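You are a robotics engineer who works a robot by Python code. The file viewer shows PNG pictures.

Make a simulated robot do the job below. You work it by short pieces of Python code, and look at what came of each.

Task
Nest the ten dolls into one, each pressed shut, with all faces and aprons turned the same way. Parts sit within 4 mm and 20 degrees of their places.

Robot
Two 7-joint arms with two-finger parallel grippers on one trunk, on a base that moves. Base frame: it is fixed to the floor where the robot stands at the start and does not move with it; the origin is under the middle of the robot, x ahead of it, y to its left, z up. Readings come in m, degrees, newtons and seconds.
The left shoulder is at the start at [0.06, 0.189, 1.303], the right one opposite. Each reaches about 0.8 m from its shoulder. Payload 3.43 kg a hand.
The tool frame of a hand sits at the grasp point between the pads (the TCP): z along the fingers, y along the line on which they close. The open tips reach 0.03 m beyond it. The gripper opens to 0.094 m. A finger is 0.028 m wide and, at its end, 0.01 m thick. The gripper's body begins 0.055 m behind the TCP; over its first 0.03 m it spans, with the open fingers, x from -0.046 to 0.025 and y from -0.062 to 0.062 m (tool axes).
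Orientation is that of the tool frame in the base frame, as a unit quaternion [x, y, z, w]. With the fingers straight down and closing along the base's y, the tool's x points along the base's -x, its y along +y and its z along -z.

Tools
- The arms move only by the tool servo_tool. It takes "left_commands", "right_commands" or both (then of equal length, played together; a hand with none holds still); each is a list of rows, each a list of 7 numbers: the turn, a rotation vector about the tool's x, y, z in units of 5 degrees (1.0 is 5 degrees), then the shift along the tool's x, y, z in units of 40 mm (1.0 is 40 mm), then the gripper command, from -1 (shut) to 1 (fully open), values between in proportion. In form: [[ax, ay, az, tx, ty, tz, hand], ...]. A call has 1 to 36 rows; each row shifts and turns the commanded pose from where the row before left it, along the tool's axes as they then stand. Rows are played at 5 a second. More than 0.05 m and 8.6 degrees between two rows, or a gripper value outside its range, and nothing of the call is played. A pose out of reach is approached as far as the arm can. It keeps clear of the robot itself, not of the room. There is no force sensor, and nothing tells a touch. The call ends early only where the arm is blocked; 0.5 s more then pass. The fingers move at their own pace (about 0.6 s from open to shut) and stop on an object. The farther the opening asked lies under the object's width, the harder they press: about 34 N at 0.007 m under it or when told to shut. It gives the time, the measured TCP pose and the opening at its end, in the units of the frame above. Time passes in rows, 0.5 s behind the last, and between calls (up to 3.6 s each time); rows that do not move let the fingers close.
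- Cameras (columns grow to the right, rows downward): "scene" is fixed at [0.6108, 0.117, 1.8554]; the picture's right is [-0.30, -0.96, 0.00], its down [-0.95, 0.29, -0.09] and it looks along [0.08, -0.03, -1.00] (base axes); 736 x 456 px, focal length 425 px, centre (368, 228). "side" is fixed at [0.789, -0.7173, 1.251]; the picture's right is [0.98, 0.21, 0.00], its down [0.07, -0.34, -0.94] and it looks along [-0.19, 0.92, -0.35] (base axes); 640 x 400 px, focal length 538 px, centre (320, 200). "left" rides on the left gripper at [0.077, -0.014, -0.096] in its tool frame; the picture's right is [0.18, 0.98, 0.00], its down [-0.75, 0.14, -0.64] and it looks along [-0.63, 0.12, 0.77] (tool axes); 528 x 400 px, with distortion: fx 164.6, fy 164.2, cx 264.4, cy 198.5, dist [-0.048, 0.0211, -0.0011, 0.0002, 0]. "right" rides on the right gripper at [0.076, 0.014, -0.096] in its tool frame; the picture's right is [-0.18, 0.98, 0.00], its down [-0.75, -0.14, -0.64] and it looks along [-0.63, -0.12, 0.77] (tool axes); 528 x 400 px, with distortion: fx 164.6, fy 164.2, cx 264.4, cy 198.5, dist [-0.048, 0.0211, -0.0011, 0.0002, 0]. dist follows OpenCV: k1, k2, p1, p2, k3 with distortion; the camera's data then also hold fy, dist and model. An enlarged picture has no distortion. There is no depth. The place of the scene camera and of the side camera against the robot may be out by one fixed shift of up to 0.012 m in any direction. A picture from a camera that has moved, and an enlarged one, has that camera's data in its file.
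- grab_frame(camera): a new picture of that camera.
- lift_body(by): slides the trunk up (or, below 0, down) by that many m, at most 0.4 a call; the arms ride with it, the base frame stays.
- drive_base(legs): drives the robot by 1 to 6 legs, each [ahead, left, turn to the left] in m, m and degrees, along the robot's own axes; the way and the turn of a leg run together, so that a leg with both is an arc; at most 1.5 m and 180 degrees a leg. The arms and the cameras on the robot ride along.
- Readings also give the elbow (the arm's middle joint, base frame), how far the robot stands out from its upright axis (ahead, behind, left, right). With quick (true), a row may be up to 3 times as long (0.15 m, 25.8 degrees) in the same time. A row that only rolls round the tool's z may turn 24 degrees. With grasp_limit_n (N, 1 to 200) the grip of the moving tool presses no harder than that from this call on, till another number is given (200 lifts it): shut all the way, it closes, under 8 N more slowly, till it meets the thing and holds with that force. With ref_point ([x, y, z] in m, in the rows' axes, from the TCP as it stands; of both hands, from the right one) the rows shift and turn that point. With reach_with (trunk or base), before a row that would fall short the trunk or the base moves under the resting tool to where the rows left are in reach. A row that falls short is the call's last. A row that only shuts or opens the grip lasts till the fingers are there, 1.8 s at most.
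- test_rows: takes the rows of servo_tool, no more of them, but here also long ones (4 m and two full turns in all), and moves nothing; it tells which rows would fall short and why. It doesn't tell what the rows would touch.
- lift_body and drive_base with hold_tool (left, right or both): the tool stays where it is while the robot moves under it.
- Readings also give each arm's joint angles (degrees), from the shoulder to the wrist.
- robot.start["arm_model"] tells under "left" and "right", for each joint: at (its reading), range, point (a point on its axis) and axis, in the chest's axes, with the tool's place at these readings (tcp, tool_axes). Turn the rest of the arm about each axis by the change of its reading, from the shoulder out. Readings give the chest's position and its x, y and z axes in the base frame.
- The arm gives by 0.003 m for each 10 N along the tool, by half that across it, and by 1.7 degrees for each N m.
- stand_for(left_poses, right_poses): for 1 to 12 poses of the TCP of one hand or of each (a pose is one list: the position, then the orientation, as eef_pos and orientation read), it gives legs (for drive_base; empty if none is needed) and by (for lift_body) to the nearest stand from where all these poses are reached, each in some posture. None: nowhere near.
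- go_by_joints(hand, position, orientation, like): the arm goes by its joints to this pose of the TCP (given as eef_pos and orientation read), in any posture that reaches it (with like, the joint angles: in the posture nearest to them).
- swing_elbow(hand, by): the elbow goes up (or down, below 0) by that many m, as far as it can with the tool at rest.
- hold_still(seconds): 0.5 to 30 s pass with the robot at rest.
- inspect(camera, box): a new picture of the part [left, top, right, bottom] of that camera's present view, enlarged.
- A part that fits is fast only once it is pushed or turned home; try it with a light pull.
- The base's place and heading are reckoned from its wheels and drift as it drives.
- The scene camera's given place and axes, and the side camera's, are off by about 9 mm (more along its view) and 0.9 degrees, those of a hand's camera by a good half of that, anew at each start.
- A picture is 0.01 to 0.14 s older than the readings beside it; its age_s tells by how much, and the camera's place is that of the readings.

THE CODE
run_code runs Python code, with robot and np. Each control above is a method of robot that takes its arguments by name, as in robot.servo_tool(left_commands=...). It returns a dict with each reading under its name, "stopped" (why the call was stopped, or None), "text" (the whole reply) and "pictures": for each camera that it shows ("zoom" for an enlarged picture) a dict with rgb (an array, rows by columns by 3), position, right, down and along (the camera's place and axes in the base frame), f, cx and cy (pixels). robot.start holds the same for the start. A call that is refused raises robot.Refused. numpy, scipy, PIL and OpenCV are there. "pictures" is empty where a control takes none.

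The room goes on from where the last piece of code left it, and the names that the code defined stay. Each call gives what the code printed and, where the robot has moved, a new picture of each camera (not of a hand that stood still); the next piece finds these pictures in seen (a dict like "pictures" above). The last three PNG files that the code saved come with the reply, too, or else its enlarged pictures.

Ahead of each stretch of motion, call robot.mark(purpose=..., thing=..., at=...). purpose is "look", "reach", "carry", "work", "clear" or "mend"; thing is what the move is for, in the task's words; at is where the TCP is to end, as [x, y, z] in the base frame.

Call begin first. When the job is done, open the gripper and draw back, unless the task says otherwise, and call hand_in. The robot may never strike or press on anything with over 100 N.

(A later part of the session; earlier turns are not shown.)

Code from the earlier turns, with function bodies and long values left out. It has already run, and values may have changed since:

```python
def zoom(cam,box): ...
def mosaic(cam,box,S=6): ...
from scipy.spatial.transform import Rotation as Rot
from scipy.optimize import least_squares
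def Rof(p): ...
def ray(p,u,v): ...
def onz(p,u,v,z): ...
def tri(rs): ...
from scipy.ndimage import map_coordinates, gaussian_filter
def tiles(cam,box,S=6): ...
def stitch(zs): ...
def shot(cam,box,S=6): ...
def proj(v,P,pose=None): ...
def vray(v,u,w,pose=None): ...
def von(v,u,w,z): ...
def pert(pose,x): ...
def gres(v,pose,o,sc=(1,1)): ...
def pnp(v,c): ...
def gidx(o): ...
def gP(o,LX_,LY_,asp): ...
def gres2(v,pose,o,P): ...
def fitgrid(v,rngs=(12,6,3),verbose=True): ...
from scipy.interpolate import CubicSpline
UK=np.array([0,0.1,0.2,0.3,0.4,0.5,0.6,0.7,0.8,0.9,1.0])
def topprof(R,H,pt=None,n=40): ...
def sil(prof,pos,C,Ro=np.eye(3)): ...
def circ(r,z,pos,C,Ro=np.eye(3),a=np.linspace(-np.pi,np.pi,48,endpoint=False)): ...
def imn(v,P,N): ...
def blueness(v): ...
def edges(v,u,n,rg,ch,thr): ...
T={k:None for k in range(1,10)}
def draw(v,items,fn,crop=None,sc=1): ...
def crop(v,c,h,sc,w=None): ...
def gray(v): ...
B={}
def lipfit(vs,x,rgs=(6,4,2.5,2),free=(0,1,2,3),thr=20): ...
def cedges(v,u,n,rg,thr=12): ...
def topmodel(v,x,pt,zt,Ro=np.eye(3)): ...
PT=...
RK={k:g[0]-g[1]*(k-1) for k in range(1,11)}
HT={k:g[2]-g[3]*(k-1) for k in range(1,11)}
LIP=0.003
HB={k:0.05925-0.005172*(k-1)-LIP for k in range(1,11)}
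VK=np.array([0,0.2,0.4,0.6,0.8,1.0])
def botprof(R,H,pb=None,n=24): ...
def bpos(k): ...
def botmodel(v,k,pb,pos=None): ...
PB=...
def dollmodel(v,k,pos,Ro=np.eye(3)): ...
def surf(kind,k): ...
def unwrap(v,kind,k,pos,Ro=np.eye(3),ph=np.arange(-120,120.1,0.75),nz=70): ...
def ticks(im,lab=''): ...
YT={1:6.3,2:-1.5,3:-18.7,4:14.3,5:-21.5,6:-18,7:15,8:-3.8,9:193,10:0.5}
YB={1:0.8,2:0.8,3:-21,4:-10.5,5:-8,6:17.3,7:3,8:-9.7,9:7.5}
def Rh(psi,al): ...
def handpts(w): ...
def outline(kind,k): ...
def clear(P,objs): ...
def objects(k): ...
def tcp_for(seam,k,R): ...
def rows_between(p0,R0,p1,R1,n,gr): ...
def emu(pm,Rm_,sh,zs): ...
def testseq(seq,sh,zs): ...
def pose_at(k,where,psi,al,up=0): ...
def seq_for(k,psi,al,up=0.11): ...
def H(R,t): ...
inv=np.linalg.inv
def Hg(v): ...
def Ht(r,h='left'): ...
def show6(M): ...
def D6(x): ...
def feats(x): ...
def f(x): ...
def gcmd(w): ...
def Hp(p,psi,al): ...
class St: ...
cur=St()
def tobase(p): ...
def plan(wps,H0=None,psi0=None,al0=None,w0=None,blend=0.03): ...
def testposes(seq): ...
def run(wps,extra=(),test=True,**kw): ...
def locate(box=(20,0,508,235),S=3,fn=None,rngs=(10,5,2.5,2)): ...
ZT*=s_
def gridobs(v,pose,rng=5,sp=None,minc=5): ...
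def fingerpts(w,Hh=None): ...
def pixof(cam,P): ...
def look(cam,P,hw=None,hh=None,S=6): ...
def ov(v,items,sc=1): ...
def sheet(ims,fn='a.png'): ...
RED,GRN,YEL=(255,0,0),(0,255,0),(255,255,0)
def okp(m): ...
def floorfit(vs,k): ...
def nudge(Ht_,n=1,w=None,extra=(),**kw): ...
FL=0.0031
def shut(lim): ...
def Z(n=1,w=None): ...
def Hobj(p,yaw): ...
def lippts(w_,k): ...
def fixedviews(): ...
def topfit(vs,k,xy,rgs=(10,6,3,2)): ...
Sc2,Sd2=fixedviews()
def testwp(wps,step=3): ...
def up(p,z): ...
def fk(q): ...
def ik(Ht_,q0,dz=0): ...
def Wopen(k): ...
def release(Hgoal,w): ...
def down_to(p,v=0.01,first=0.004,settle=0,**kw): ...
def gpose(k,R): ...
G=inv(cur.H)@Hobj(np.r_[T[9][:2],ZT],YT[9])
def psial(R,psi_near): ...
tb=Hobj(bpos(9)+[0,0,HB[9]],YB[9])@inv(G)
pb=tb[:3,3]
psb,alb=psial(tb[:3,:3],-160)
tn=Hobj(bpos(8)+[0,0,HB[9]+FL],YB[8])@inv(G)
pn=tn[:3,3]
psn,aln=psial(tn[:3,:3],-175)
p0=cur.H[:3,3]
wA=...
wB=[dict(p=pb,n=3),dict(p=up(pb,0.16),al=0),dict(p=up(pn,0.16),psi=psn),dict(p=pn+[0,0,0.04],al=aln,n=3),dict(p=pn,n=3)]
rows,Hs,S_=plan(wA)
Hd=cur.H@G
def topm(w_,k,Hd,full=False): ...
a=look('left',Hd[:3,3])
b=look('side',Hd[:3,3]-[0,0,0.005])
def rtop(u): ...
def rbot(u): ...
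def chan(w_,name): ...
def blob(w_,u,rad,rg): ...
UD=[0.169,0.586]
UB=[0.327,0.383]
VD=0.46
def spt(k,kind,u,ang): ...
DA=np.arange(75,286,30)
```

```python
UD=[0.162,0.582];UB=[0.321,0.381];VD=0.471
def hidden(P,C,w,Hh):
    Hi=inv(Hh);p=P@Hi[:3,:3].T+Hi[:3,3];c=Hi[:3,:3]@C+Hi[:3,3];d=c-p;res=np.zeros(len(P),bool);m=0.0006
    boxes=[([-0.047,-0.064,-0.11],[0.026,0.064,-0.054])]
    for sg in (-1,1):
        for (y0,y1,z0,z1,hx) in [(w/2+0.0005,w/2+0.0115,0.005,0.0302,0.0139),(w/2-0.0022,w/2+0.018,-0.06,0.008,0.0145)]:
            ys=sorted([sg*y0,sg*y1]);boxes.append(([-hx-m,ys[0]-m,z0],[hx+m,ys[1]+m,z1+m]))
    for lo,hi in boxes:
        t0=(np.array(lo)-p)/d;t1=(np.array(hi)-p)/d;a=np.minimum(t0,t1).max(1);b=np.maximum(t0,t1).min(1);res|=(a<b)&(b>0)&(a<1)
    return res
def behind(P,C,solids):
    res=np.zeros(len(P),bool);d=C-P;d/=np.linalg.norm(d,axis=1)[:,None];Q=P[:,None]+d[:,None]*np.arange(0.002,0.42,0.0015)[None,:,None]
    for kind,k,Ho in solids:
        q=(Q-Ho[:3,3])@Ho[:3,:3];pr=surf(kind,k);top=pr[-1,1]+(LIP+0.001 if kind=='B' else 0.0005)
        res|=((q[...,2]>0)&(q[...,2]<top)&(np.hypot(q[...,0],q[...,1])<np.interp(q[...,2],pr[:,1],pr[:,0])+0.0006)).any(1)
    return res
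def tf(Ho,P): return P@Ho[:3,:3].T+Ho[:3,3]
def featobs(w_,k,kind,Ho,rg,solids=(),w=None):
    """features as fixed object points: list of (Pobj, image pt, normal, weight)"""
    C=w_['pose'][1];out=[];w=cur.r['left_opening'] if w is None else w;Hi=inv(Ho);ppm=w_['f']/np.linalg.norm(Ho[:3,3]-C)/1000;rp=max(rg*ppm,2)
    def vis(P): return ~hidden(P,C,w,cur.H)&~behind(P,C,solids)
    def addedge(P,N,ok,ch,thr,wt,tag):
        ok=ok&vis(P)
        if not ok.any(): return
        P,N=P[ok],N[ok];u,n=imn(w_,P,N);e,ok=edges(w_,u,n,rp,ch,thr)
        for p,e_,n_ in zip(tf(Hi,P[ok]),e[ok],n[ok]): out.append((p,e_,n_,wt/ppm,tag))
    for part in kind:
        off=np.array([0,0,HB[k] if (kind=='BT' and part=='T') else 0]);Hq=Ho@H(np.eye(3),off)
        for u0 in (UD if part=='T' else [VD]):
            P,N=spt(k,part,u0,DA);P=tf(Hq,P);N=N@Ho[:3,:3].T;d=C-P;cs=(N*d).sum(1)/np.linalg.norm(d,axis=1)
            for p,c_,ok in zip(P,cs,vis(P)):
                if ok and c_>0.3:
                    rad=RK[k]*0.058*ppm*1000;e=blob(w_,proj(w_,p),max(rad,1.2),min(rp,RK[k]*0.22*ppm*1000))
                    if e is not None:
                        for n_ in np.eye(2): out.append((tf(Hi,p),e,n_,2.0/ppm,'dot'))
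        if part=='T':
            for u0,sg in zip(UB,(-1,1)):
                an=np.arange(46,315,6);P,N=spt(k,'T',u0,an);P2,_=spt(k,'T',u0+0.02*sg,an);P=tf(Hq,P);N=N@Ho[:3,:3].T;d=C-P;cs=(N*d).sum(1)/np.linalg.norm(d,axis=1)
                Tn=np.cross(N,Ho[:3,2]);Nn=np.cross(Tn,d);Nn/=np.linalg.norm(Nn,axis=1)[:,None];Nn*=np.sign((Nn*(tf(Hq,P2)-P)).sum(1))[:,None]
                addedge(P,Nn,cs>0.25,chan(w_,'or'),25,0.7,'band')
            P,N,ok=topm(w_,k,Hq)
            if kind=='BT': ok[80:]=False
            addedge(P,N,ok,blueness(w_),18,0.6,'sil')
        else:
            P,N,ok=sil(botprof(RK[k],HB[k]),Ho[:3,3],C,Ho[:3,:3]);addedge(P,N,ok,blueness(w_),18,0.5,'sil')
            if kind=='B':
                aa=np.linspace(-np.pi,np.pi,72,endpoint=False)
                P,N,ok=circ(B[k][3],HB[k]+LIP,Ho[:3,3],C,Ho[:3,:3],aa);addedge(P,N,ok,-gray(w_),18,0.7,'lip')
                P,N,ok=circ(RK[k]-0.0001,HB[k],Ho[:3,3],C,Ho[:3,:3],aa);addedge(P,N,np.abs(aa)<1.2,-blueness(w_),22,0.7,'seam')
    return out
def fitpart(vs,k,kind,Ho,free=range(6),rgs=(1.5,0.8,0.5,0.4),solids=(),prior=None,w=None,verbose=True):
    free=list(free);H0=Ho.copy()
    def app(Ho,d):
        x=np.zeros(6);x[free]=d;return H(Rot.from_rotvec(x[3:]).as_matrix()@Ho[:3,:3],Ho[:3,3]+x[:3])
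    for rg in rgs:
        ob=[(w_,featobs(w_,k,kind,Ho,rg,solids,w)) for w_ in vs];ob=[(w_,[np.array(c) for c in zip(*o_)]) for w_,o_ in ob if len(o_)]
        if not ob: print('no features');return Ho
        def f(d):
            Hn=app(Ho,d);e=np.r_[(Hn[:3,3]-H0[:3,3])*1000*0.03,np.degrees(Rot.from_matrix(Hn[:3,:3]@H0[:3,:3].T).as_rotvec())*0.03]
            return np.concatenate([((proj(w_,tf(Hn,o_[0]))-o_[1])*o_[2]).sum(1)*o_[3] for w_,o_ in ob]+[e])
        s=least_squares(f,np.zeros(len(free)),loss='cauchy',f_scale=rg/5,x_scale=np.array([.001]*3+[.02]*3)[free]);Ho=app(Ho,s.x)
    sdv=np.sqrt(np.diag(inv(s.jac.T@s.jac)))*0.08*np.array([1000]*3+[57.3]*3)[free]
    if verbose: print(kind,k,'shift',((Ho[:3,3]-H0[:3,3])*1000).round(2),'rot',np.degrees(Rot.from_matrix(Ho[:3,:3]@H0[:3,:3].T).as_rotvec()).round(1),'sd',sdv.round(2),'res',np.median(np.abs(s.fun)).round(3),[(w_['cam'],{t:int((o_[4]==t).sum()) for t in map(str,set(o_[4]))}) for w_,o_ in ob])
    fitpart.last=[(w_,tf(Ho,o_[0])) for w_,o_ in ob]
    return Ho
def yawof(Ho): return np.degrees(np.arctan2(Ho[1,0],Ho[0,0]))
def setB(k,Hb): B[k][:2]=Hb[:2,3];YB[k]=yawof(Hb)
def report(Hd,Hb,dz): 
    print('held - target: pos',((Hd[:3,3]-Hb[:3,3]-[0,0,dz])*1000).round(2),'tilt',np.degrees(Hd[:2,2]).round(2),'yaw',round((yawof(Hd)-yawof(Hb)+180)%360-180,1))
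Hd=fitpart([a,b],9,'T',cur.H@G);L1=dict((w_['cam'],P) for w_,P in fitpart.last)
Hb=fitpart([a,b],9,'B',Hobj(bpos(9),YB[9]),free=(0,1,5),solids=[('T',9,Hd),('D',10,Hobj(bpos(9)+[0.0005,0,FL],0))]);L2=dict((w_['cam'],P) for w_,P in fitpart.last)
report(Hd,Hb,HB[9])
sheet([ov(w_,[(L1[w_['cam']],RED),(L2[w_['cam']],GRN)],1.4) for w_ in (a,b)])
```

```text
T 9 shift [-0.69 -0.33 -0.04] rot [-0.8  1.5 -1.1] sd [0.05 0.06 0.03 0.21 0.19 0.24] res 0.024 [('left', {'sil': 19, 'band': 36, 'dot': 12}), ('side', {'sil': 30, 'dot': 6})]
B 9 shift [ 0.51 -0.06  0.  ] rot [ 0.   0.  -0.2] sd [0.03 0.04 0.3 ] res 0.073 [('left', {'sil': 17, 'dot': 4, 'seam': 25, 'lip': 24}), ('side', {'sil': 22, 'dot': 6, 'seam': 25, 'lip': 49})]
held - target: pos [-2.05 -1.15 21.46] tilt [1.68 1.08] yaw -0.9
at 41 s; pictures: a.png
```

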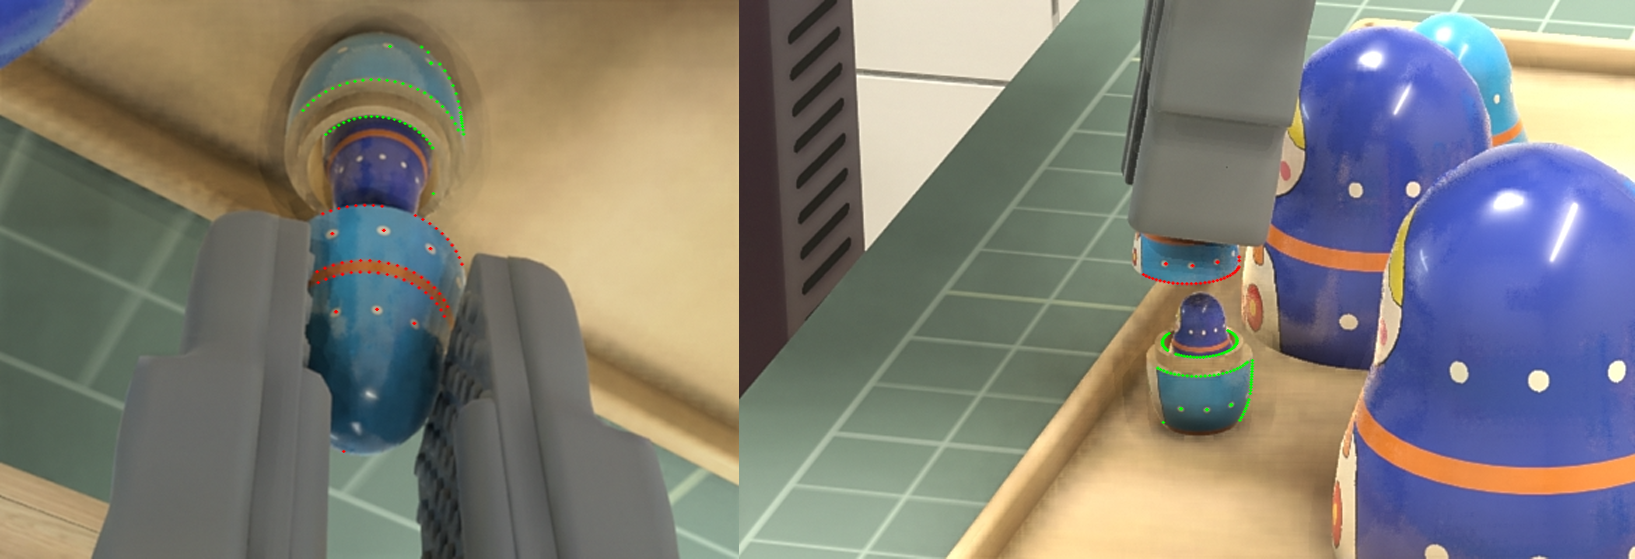

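```python
setB(9,Hb);G=inv(cur.H)@Hd
def seat(k,dz,yaw=None): return Hobj(bpos(k)+[0,0,HB[k]+dz],YB[k] if yaw is None else yaw)@inv(G)
def glide(Hgoal,v=0.008,first=0.005,settle=1,**kw):
    """straighten and centre within the first few mm, then go straight down"""
    h=cur.H[2,3]-Hgoal[2,3];n=max(2,int(np.ceil(abs(h)/v))+1)
    tt=np.arange(n+1)/n;zf=tt*tt*(3-2*tt)*0.6+0.4*tt;lf_=np.clip(tt*max(1.5,n/2),0,1)
    rv=Rot.from_matrix(Hgoal[:3,:3]@cur.H[:3,:3].T).as_rotvec();d=Hgoal[:3,3]-cur.H[:3,3]
    Hs=[H(Rot.from_rotvec(rv*l).as_matrix()@cur.H[:3,:3],cur.H[:3,3]+d*[l,l,z]) for l,z in zip(lf_,zf)]
    rows=[]
    for i in range(n):
        D=inv(Hs[i])@Hs[i+1];rows.append([float(a) for a in np.r_[np.degrees(Rot.from_matrix(D[:3,:3]).as_rotvec())/5,D[:3,3]/0.04,gcmd(cur.w)]])
    r=robot.servo_tool(left_commands=rows+Z(settle),**kw)
    if r['stopped']: print('STOPPED',r['stopped'])
    cur.H=Hgoal.copy();cur.cmd=Hgoal.copy();cur.r=r;cur.psi,cur.al=psial(Hgoal[:3,:3],cur.psi)
    print(len(rows),'rows; t',r['time'],'open',r['left_opening'],'joints',r['left_joint angles']);return r
def measure(k,solids=(),fitB=True,hw=None):
    global G,Hd,Hb,va,vb
    Hd0=cur.H@G;c=Hd0[:3,3]+[0,0,HT[k]*0.1]
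    va=look('left',c,max(40,RK[k]*1900),max(30,RK[k]*1900));vb=look('side',c,max(40,RK[k]*1100),max(30,RK[k]*1700))
    Hd=fitpart([va,vb],k,'T',Hd0,solids=solids);L1=dict((w_['cam'],P) for w_,P in fitpart.last);G=inv(cur.H)@Hd
    Hb=fitpart([va,vb],k,'B',Hobj(bpos(k),YB[k]),free=(0,1,5),solids=list(solids)+[('T',k,Hd),('D',k+1,Hobj(bpos(k)+[0,0,FL],0))]);L2=dict((w_['cam'],P) for w_,P in fitpart.last)
    report(Hd,Hb,HB[k])
    if fitB:setB(k,Hb)
    e=np.zeros((0,3));sheet([ov(w_,[(L1.get(w_['cam'],e),RED),(L2.get(w_['cam'],e),GRN)],min(1.4,620/w_['rgb'].shape[0])) for w_ in (va,vb)])
r=glide(seat(9,LIP+0.0017,yawof(Hd)))
v=locate();measure(9)
```

```text
4 rows; t 41.6 open 0.0159 joints [69.2, 54.3, 40.3, 113.9, -13.3, -22.5, -125.6]
left 326 med res 0.029 [0.0402 0.2876 0.1517]
tool [-41.9173 242.436   67.2581] minus cmd [ 0.4682 -0.801   0.328 ] rot [ 0.22 -0.32  0.1 ] minus cam-pred [-1.131   0.5976  0.1922]
T 9 shift [-0.16 -0.01 -0.27] rot [ 0.3 -0.2 -0.2] sd [0.04 0.09 0.04 0.37 0.21 0.29] res 0.027 [('left', {'sil': 24, 'band': 37, 'dot': 12}), ('side', {'sil': 32, 'dot': 6})]
B 9 shift [0.08 0.1  0.  ] rot [ 0.   0.  -0.7] sd [0.04 0.07 0.33] res 0.077 [('left', {'sil': 17, 'dot': 4, 'seam': 24}), ('side', {'sil': 21, 'dot': 6, 'seam': 25})]
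held - target: pos [ 0.47 -0.76  4.72] tilt [-0.47 -0.55] yaw -0.3
at 42 s; pictures: scene, left, side, a.png
```

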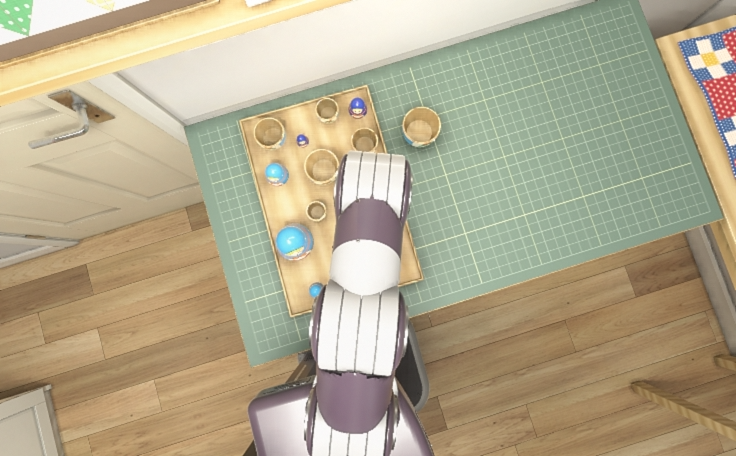

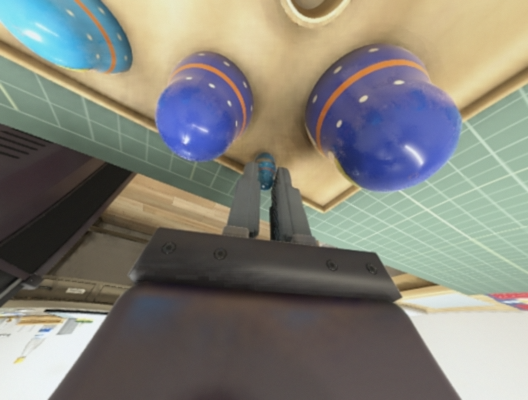

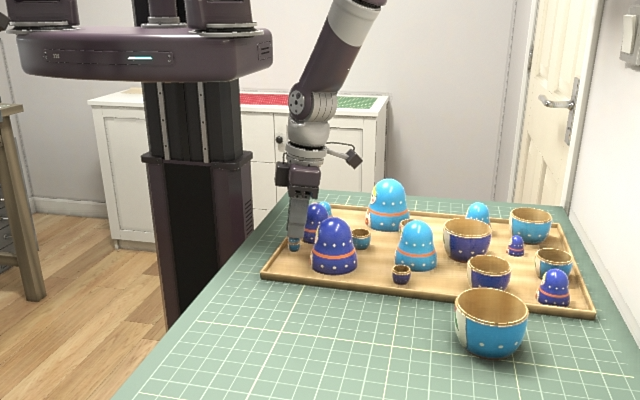

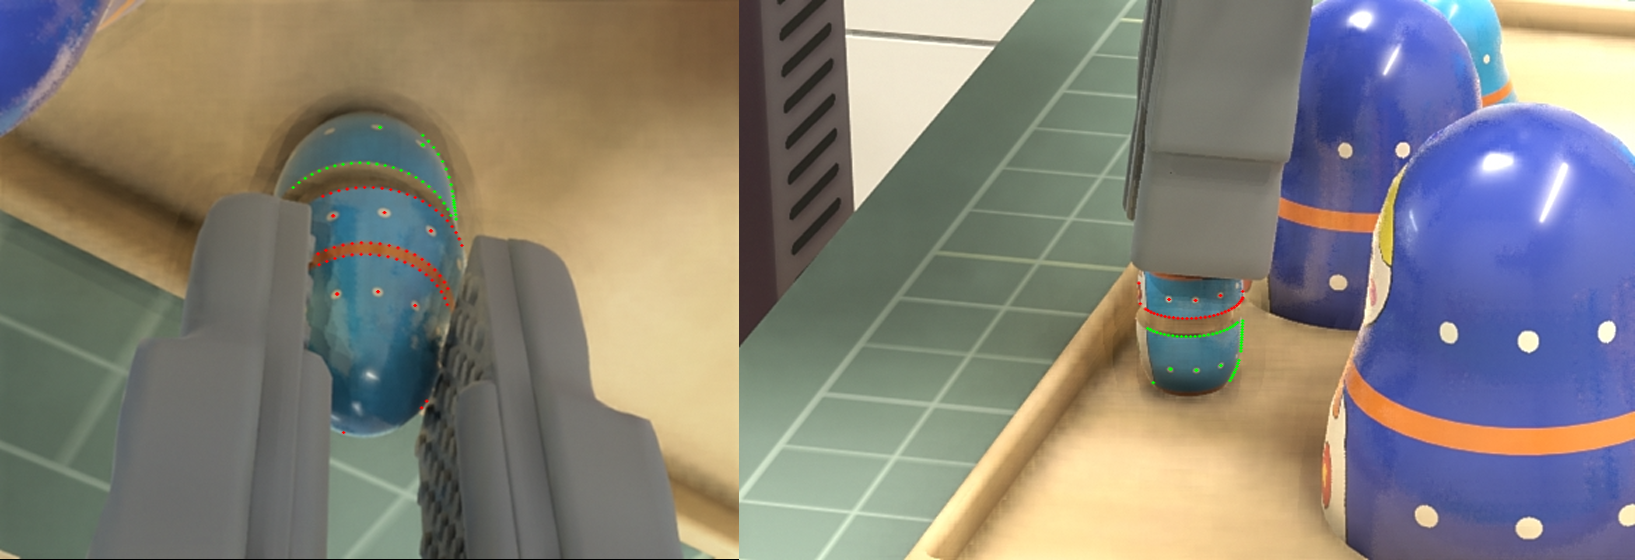

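```python
def shifts(ds,**kw):
    R=cur.H[:3,:3];rows=[[0,0,0]+[float(a) for a in R.T@np.array(d)/0.04]+[gcmd(cur.w)] for d in ds]
    r=robot.servo_tool(left_commands=rows,**kw)
    if r['stopped']: print('STOPPED',r['stopped'])
    cur.H=cur.H.copy();cur.H[:3,3]+=np.sum(ds,0);cur.cmd=cur.H.copy();cur.r=r
    print(len(rows),'rows; t',r['time'],'open',r['left_opening'],'joints',r['left_joint angles']);return r
e=Hb[:3,3]+[0,0,HB[9]]-Hd[:3,3]
robot.mark(purpose='work',thing='second smallest doll',at=tobase(cur.H[:3,3]+e))
r=shifts([[e[0],e[1],-0.0004],[0,0,-0.0015],[0,0,-0.002],[0,0,-0.002],[0,0,0]])
v=locate();measure(9)
```

```text
5 rows; t 42.8 open 0.0159 joints [69.4, 55.3, 40.6, 112.9, -13.2, -22.7, -126.0]
left 277 med res 0.029 [0.0397 0.2886 0.1465]
tool [-42.4482 243.4028  62.0255] minus cmd [-0.0634  0.2066  0.6674] rot [-0.02  0.01 -0.02] minus cam-pred [-1.8696 -0.4276  1.0329]
T 9 shift [0.07 0.01 0.06] rot [ 0.1 -0.1 -0.1] sd [0.06 0.14 0.05 0.43 0.3  0.42] res 0.039 [('left', {'sil': 4, 'band': 36, 'dot': 12}), ('side', {'sil': 8, 'dot': 6})]
B 9 shift [-0.35 -0.36  0.  ] rot [0.  0.  1.6] sd [0.04 0.07 0.32] res 0.022 [('left', {'sil': 16}), ('side', {'sil': 21, 'dot': 6})]
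held - target: pos [ 0.36  0.56 -0.45] tilt [-0.55 -0.63] yaw -2.1
at 43 s; pictures: scene, left, side, a.png
```

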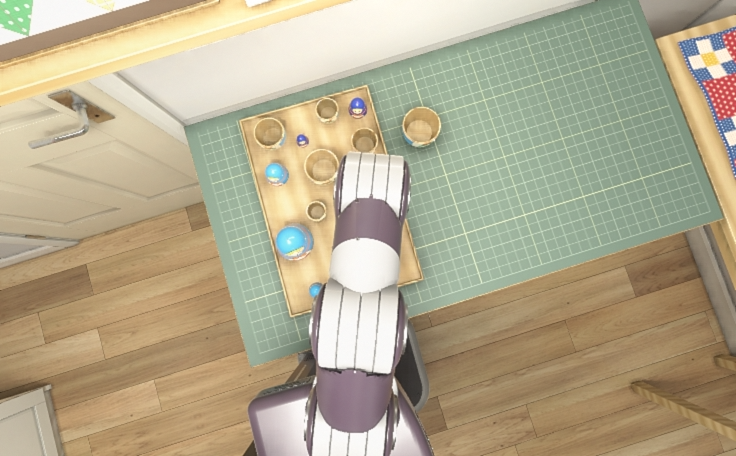

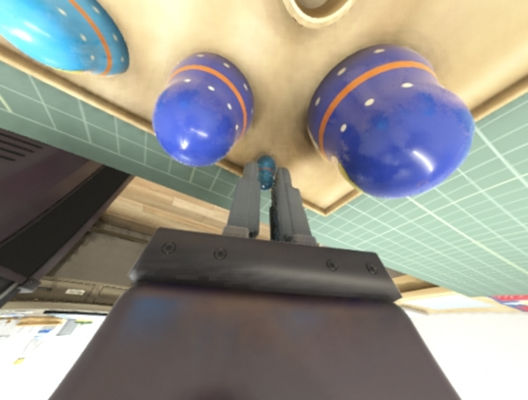

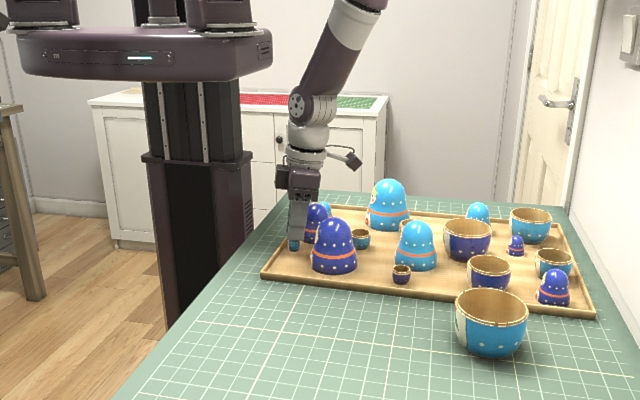

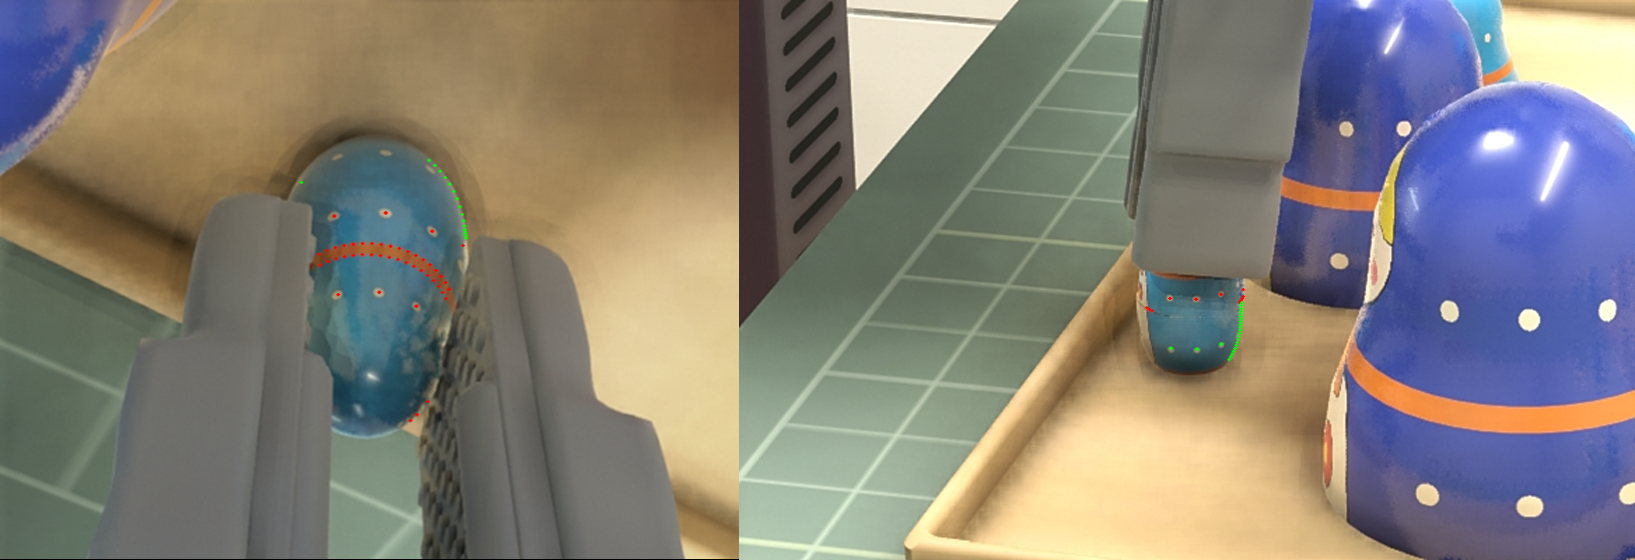

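```python
z0=cur.H[2,3]
r=shifts([[0,0,-0.0015],[0,0,-0.0015],[0,0,0]])
zc=cur.cmd[2,3]-0.00067
v=locate();print('went down',(z0-cur.H[2,3])*1000);measure(9,fitB=False)
Hb2=fitpart([va,vb],9,'B',Hobj(bpos(9)-[0,0,0.0005],YB[9]),free=(0,1,2,5),solids=[('T',9,Hd)]);print((Hb2[2,3]-ZT)*1000);report(Hd,Hb2,HB[9])
```

```text
3 rows; t 43.7 open 0.0159 joints [69.6, 55.5, 40.5, 112.6, -13.4, -22.4, -125.9]
left 272 med res 0.028 [0.0399 0.2892 0.1459]
tool [-42.3687 243.9523  61.5993] minus cmd [0.0795 0.5495 2.5738] rot [0.   0.12 0.01] minus cam-pred [-1.589   1.924  -0.5482]
went down 0.42618666058236165
T 9 shift [-0.26 -0.15 -0.02] rot [-0.5  0.5 -0.9] sd [0.07 0.14 0.05 0.43 0.31 0.44] res 0.047 [('left', {'sil': 8, 'band': 36, 'dot': 12}), ('side', {'sil': 5, 'dot': 6})]
B 9 shift [0.13 0.68 0.  ] rot [ 0.  0. -0.] sd [0.04 0.07 2.67] res 0.022 [('left', {'sil': 15}), ('side', {'sil': 22})]
held - target: pos [-0.05  0.28 -0.89] tilt [ 0.09 -0.17] yaw -2.9
B 9 shift [-0.01  0.72 -0.3 ] rot [ 0.   0.  -0.4] sd [0.04 0.07 0.05 0.3 ] res 0.039 [('left', {'sil': 15, 'dot': 4}), ('side', {'sil': 21, 'dot': 6})]
-0.7966183851014106
held - target: pos [ 0.09  0.24 -0.09] tilt [ 0.09 -0.17] yaw -2.5
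at 44 s; pictures: scene, side, a.png
```

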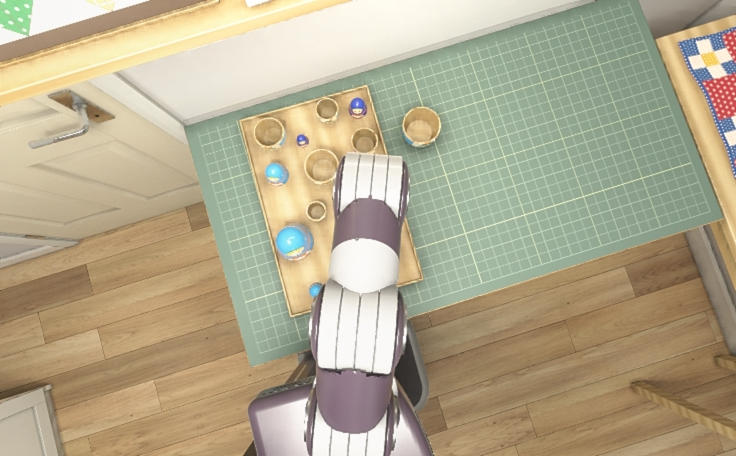

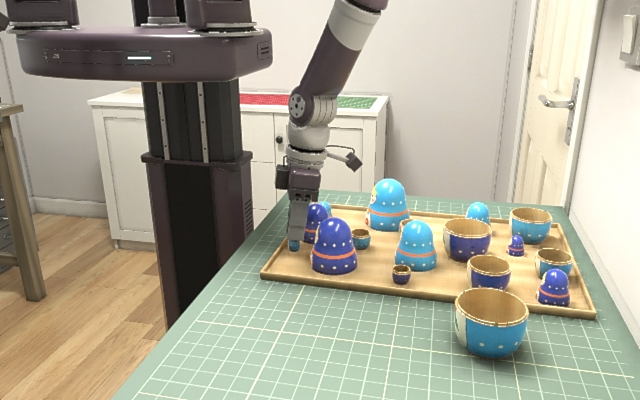

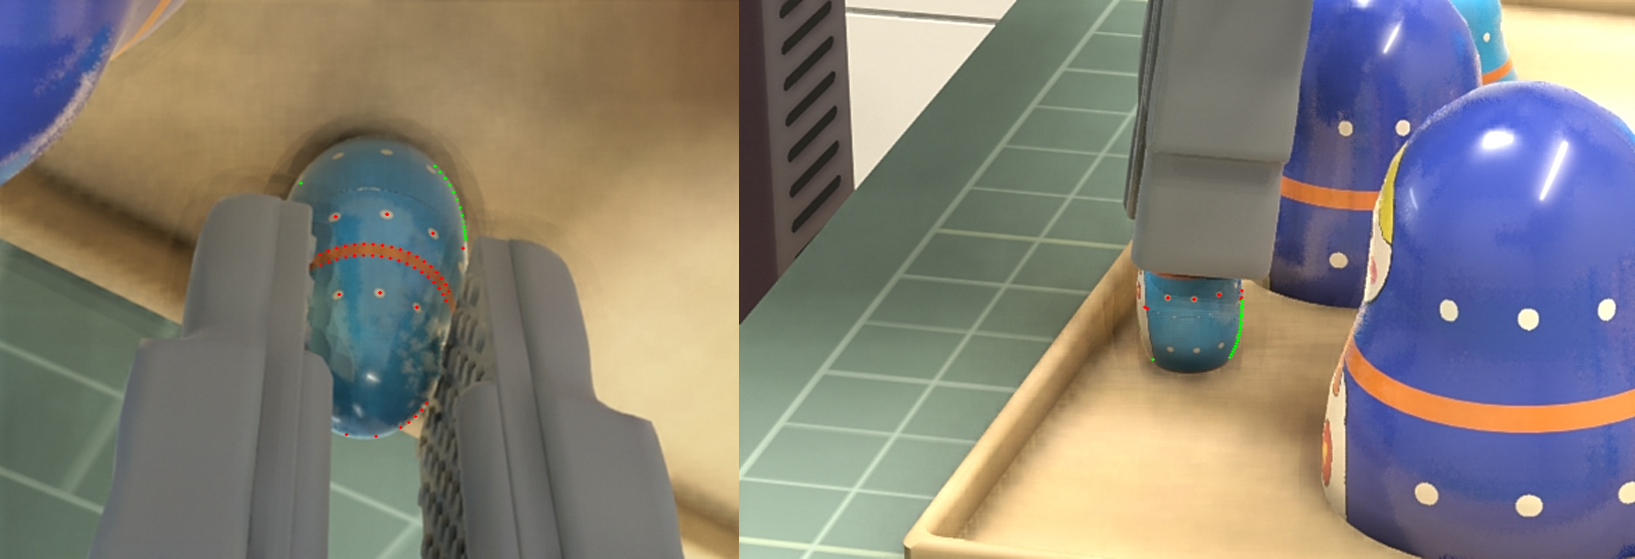

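```python
cur.H[2,3]-=0.00324
tn=Hobj(bpos(8)+[0,0,HB[9]+FL],YB[8])@inv(G)
robot.mark(purpose='carry',thing='second smallest doll',at=tobase(tn[:3,3]))
r=shifts([[0,0,0.004],[0,0,0.008],[0,0,0.008]])
v=locate()
def measureD(k,solids=(),hw=None,show=True):
    global GD,Hw,va,vb
    H0=cur.H@GD;c=H0[:3,3]+[0,0,HB[k]]
    va=look('left',c,max(40,RK[k]*1900),max(30,RK[k]*1900));vb=look('side',c,max(40,RK[k]*1100),max(30,RK[k]*1900))
    Hw=fitpart([va,vb],k,'BT',H0,solids=solids);L1=dict((w_['cam'],P) for w_,P in fitpart.last);GD=inv(cur.H)@Hw
    e=np.zeros((0,3))
    if show: sheet([ov(w_,[(L1.get(w_['cam'],e),RED)],min(1.4,620/w_['rgb'].shape[0])) for w_ in (va,vb)])
    return L1
GD=G@H(np.eye(3),[0,0,-HB[9]]);measureD(9);print('base above tray',(Hw[2,3]-ZT)*1000)
```

```text
3 rows; t 44.8 open 0.0158 joints [69.4, 53.7, 38.7, 116.5, -13.1, -22.8, -126.1]
left 429 med res 0.028 [0.0397 0.2887 0.164 ]
tool [-42.4416 243.4798  79.5066] minus cmd [-0.073  -0.4725  1.1473] rot [ 0.01 -0.14 -0.01] minus cam-pred [-2.0714 -0.0723  0.754 ]
BT 9 shift [-0.48 -0.24  0.1 ] rot [-0.4  1.1  0.5] sd [0.05 0.06 0.04 0.13 0.13 0.22] res 0.039 [('left', {'sil': 28, 'band': 36, 'dot': 14}), ('side', {'sil': 33, 'dot': 12})]
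base above tray 17.104061638746074
at 45 s; pictures: scene, left, side, a.png
```

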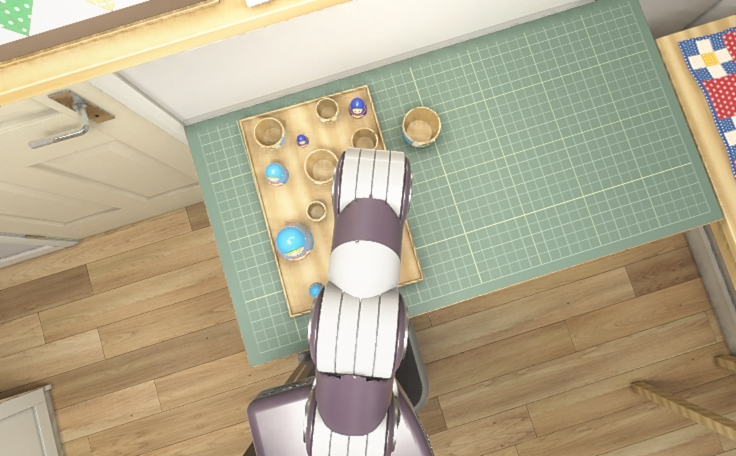

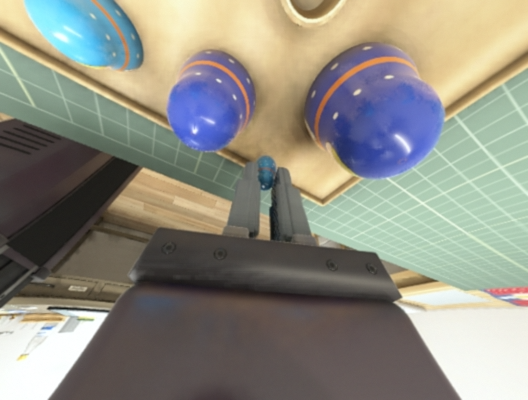

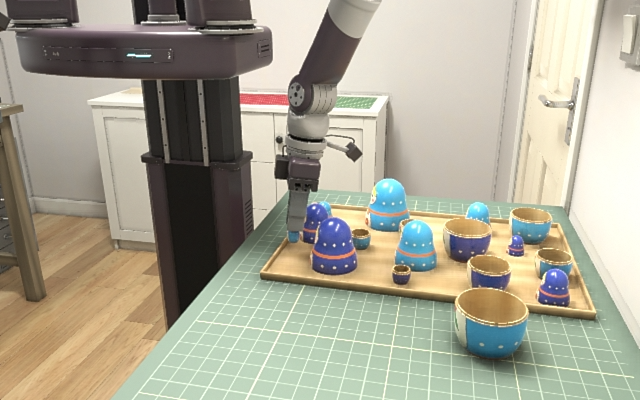

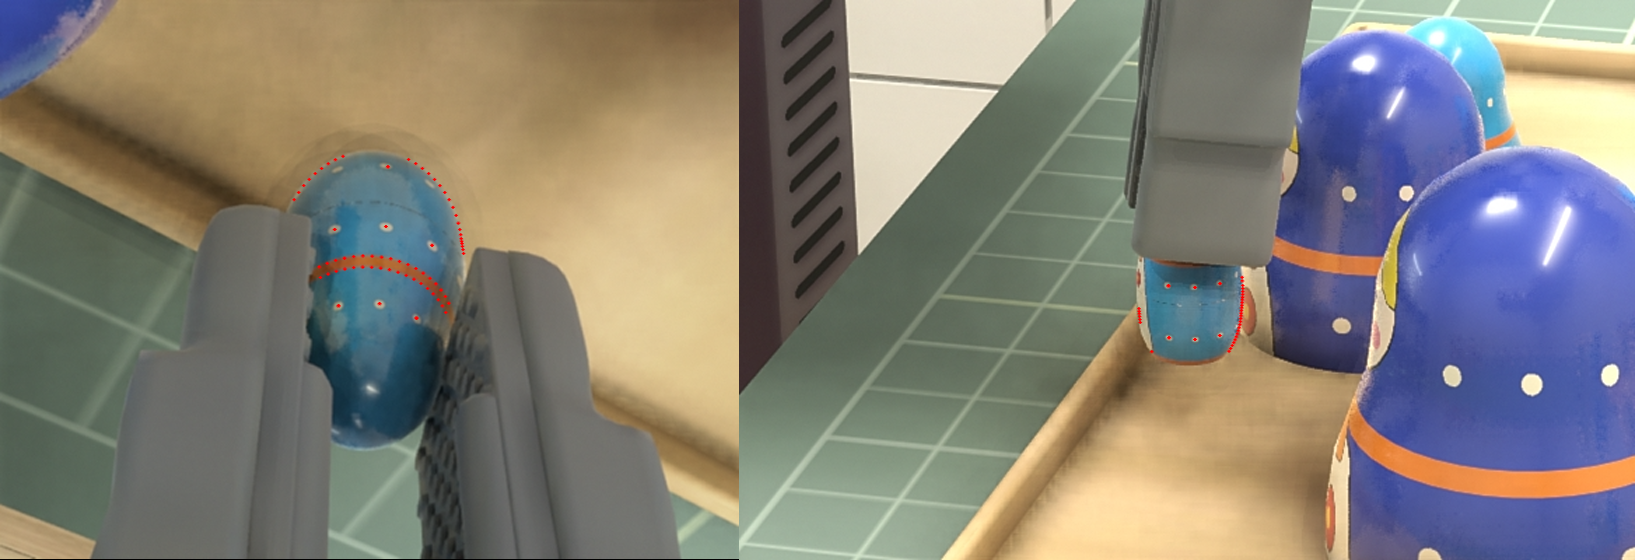

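```python
def nest(k,dz=0): return Hobj(bpos(k-1)+[0,0,FL+dz],YB[k-1])@inv(GD)
def checkparts(ks):
    a,b=fixedviews()
    for k in ks:
        xt,m,c=topfit([a,b],k,T[k][:2],rgs=(5,3,2));xb,m2,c2=lipfit([a,b],B[k],free=(0,1))
        print(k,'T',((xt-T[k][:2])*1000).round(1),m,c,'B',((xb-B[k])[:2]*1000).round(1),round(m2,2),c2)
    return a,b
tn=nest(9);pn=tn[:3,3];psn,aln=psial(tn[:3,:3],-175);print(psn,aln)
hov=HB[8]+LIP-FL+0.005;p0=cur.H[:3,3]
r=run([dict(p=up(p0,0.165),al=0,v=0.03),dict(p=up(pn,0.165),psi=psn),dict(p=pn+[0,0,hov+0.03],al=aln,v=0.028),dict(p=pn+[0,0,hov],v=0.014,R=tn[:3,:3])],extra=Z(1))
v=locate()
def measureN(k,solids=()):
    L1=measureD(k,solids,show=False)
    Hb=fitpart([va,vb],k-1,'B',Hobj(bpos(k-1),YB[k-1]),free=(0,1,5),solids=list(solids)+[('D',k,Hw)]);L2=dict((w_['cam'],P) for w_,P in fitpart.last)
    report(Hw,Hb,FL);e=np.zeros((0,3))
    sheet([ov(w_,[(L1.get(w_['cam'],e),RED),(L2.get(w_['cam'],e),GRN)],min(1.4,620/w_['rgb'].shape[0])) for w_ in (va,vb)]);return Hb
Hb=measureN(9)
```

```text
-176.0179193432524 7.257983296292043
15 rows; t 48.8 open 0.0158 joints [68.8, 64.5, 13.5, 89.8, 8.8, 19.1, -161.3] chest z 1.3029 reading-cmd [ 0.5331  2.2379 -1.1348]
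left 594 med res 0.027 [0.2444 0.1874 0.1757]
tool [154.5276 165.666   89.8587] minus cmd [ 0.959   0.2578 -0.9825] rot [-0.02  0.18 -0.06] minus cam-pred [-2.0004  1.2269 -0.1672]
BT 9 shift [-0.03  0.31  0.11] rot [ 0.4 -0.2 -1.1] sd [0.06 0.07 0.04 0.15 0.15 0.23] res 0.032 [('left', {'sil': 26, 'band': 36, 'dot': 14}), ('side', {'sil': 5, 'dot': 14})]
B 8 shift [0.04 0.   0.  ] rot [ 0.   0.  -0.6] sd [0.02 0.03 0.18] res 0.056 [('left', {'dot': 2, 'seam': 17, 'lip': 23}), ('side', {'sil': 19, 'dot': 6, 'seam': 25, 'lip': 53})]
held - target: pos [ 0.71  0.55 24.38] tilt [-0.   -0.42] yaw -0.6
at 49 s; pictures: scene, left, side, a.png
```

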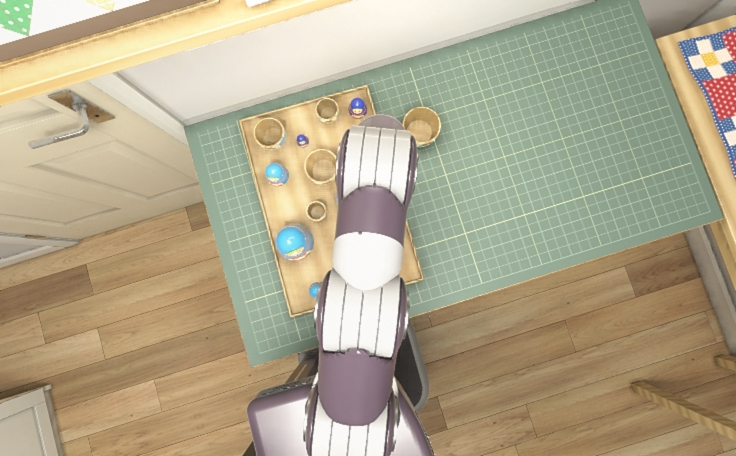

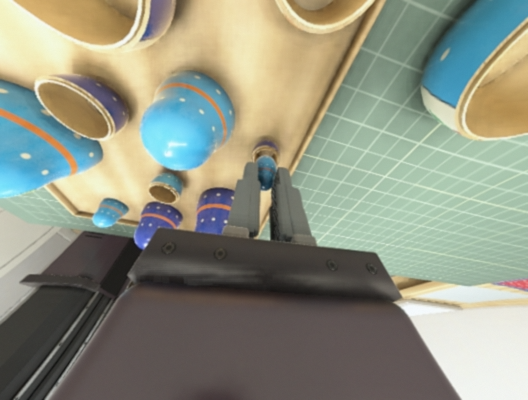

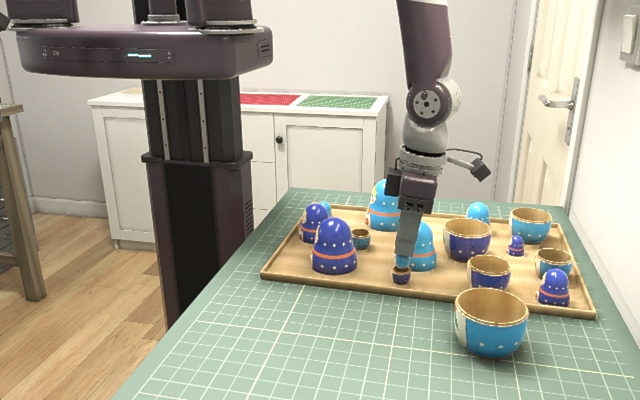

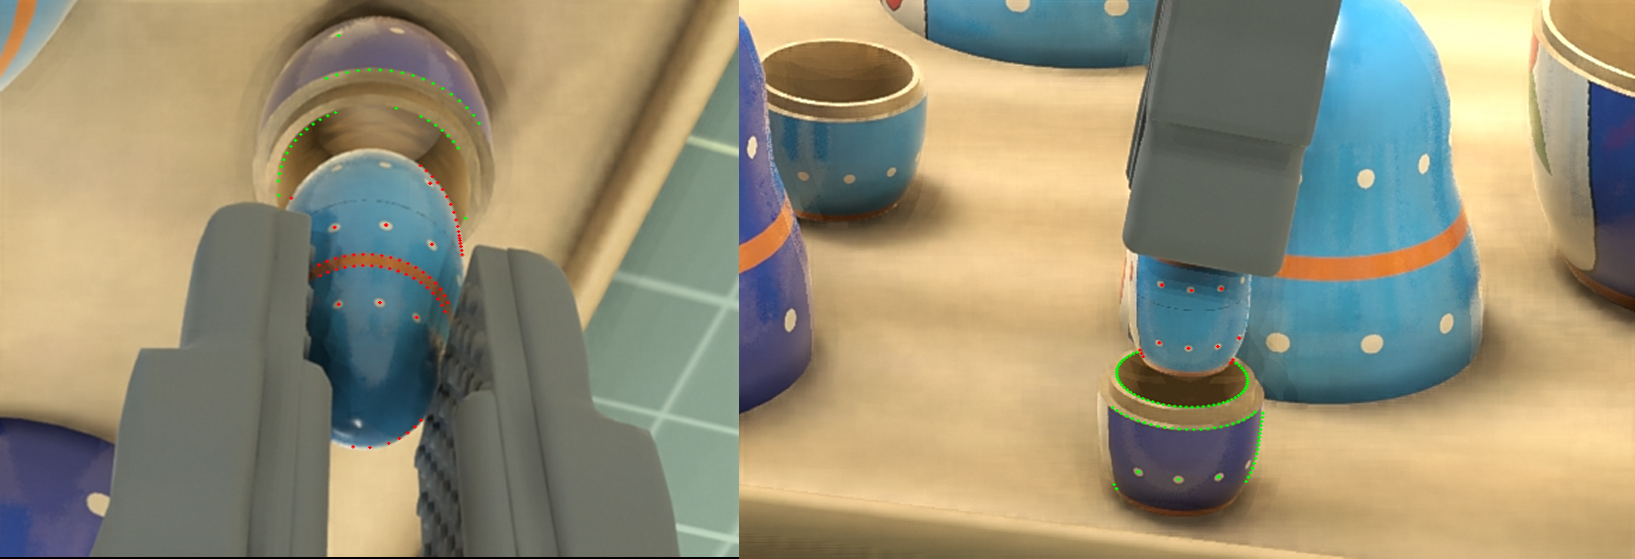

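```python
setB(8,Hb)
def lower(k,Hb,dz=0.0,v=0.009,gain=0.8):
    e=Hb[:3,3]+[0,0,FL+dz]-Hw[:3,3]-np.r_[Hw[:2,2]*HB[k]*0.7,0];e[:2]*=gain;Hg_=cur.H.copy();Hg_[:3,3]+=e;return glide(Hg_,v=v,settle=0)
r=lower(9,Hb)
v=locate();Hb=measureN(9)
```

```text
4 rows; t 49.9 open 0.0158 joints [68.7, 68.5, 14.0, 86.5, 9.3, 17.9, -161.6]
left 408 med res 0.024 [0.2422 0.1871 0.1513]
tool [152.453  165.4807  65.3319] minus cmd [-1.5071  0.1961 -0.1453] rot [ 0.04 -0.05 -0.01] minus cam-pred [-1.4585  0.712  -0.6104]
BT 9 shift [-1.01 -0.76 -1.82] rot [-0.5 -0.4  1.2] sd [0.08 0.15 0.16 0.29 0.33 0.34] res 0.03 [('left', {'sil': 6, 'band': 36, 'dot': 12}), ('side', {'sil': 22})]
B 8 shift [-0.23 -0.65  0.  ] rot [0.  0.  0.3] sd [0.04 0.05 0.18] res 0.037 [('left', {'seam': 7, 'lip': 7}), ('side', {'sil': 17, 'dot': 6, 'seam': 25, 'lip': 19})]
held - target: pos [-2.1   0.3  -1.97] tilt [-0.47  0.08] yaw 0.4
at 50 s; pictures: scene, left, side, a.png
```

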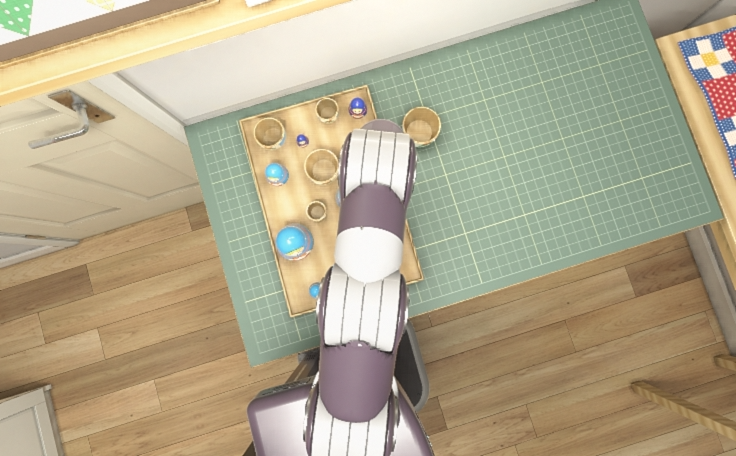

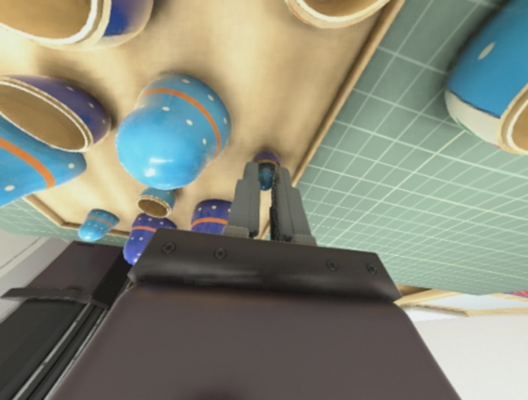

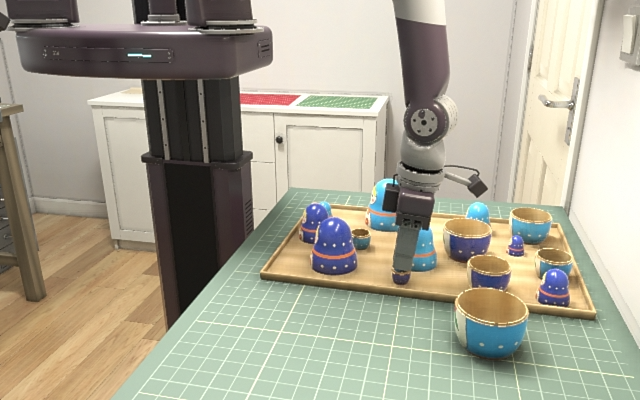

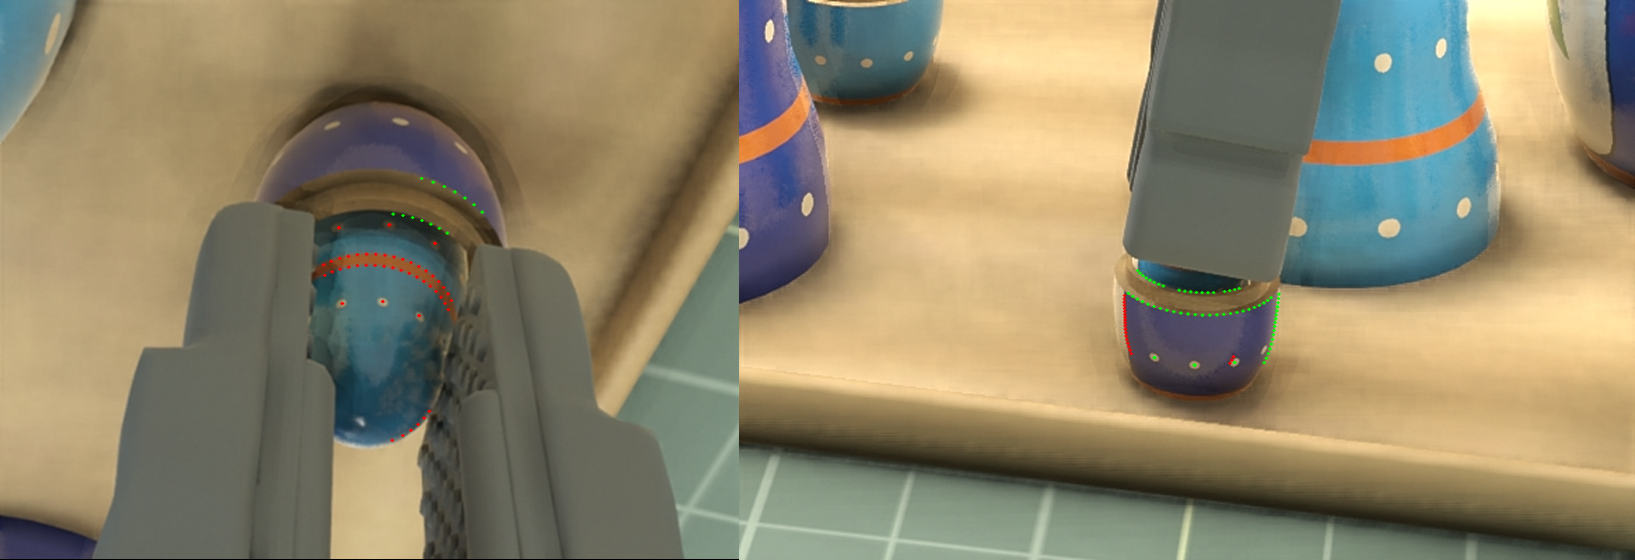

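```python
setB(8,Hb)
r=shifts([[0.0011,-0.0004,0]])
def letgo(k,w):
    robot.mark(purpose='clear',thing=NAME[k],at=tobase(up(cur.H[:3,3],cur.H[2,3]+0.06)))
    r=robot.servo_tool(left_commands=[[0,0,0,0,0,0,gcmd(w)]]);cur.w=w;cur.r=r;print('t',r['time'],'opening',r['left_opening']);assert r['left_opening']>w-0.004
NAME={10:'smallest doll',9:'second smallest doll',8:'third smallest doll',7:'fourth smallest doll',6:'fifth smallest doll',5:'fifth largest doll',4:'fourth largest doll',3:'third largest doll',2:'second largest doll',1:'largest doll'}
def pathclear(wps,k,held=None,skip=()):
    rows,Hs,S_=plan(wps);o={a:b for a,b in objects(k).items() if a not in skip};best=(9,None,0)
    for i,(Hh,s_) in enumerate(zip(Hs,S_)):
        P=handpts(max(s_[5],cur.r['left_opening'] if held else 0))
        if held:
            kind,kk,Gx=held;pr=surf(kind,kk)[::6];an=np.linspace(0,6.28,16);P=np.vstack([P,tf(Gx,np.array([[r_*np.cos(t),r_*np.sin(t),z_] for r_,z_ in pr[:,:2] for t in an]))])
        d=clear(tf(Hh,P),o)
        if d[0]<best[0]:best=(d[0],d[1],i)
    print('least room %.0f mm at %s, row %d of %d'%(best[0]*1000,best[1],best[2],len(rows)));return best[0]
letgo(9,Wopen(8))
PSI,AL=-128,0
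pg,_=pose_at(8,'T',PSI,AL);p0=cur.H[:3,3];hv=HT[8]*0.5+0.008
robot.mark(purpose='reach',thing='top of the '+NAME[8],at=tobase(pg))
wps=[dict(p=up(p0,0.125),v=0.03),dict(p=up(pg,0.125),psi=PSI,al=AL),dict(p=pg+[0,0,hv],v=0.018)]
assert pathclear(wps,8,skip=('B8','T8'))>0.006
r=run(wps,extra=Z(1))
v=locate()
def seeTop(k,extra=()):
    global va,vb
    c=np.r_[T[k][:2],HT[k]*0.5];va=look('left',c,max(40,RK[k]*1900),max(30,RK[k]*1900));vb=look('side',c,max(40,RK[k]*1100),max(30,RK[k]*1700))
    sol=[(a,b,Hobj(c_,0)) for n_,(a,b,c_) in objects(k).items() if n_!='T%d'%k]
    Ht_=fitpart([va,vb],k,'T',Hobj(np.r_[T[k][:2],ZT],YT[k]),free=(0,1,5),solids=sol);L1=dict((w_['cam'],P) for w_,P in fitpart.last);e=np.zeros((0,3))
    T[k][:2]=Ht_[:2,3];YT[k]=yawof(Ht_)
    sheet([ov(w_,[(L1.get(w_['cam'],e),RED)],min(1.2,500/w_['rgb'].shape[0])) for w_ in (va,vb)]+list(extra))
c=look('side',B[8][:3])
seeTop(8,[c['rgb']])
```

```text
1 rows; t 50.3 open 0.0158 joints [68.8, 68.8, 13.8, 86.0, 9.2, 18.4, -161.7]
t 51.1 opening 0.0366
least room 13 mm at T3, row 0 of 13
14 rows; t 54.1 open 0.0366 joints [91.0, 87.4, 0.0, 51.8, -0.1, 41.0, -127.0] chest z 1.3036 reading-cmd [ 2.3655  2.4447 -0.0637]
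left 14 med res 0.011 [0.375  0.3867 0.1731]
tool [338.6729 313.9968  76.6143] minus cmd [1.6414 1.3271 0.4383] rot [-0.14  0.2  -0.09] minus cam-pred [-1.0682  0.8916 -0.0248]
T 8 shift [0.06 0.25 0.  ] rot [0.  0.  0.1] sd [0.02 0.02 0.07] res 0.097 [('left', {'sil': 30, 'band': 43, 'dot': 14}), ('side', {'sil': 60, 'band': 40, 'dot': 12})]
at 54 s; pictures: scene, left, side
```

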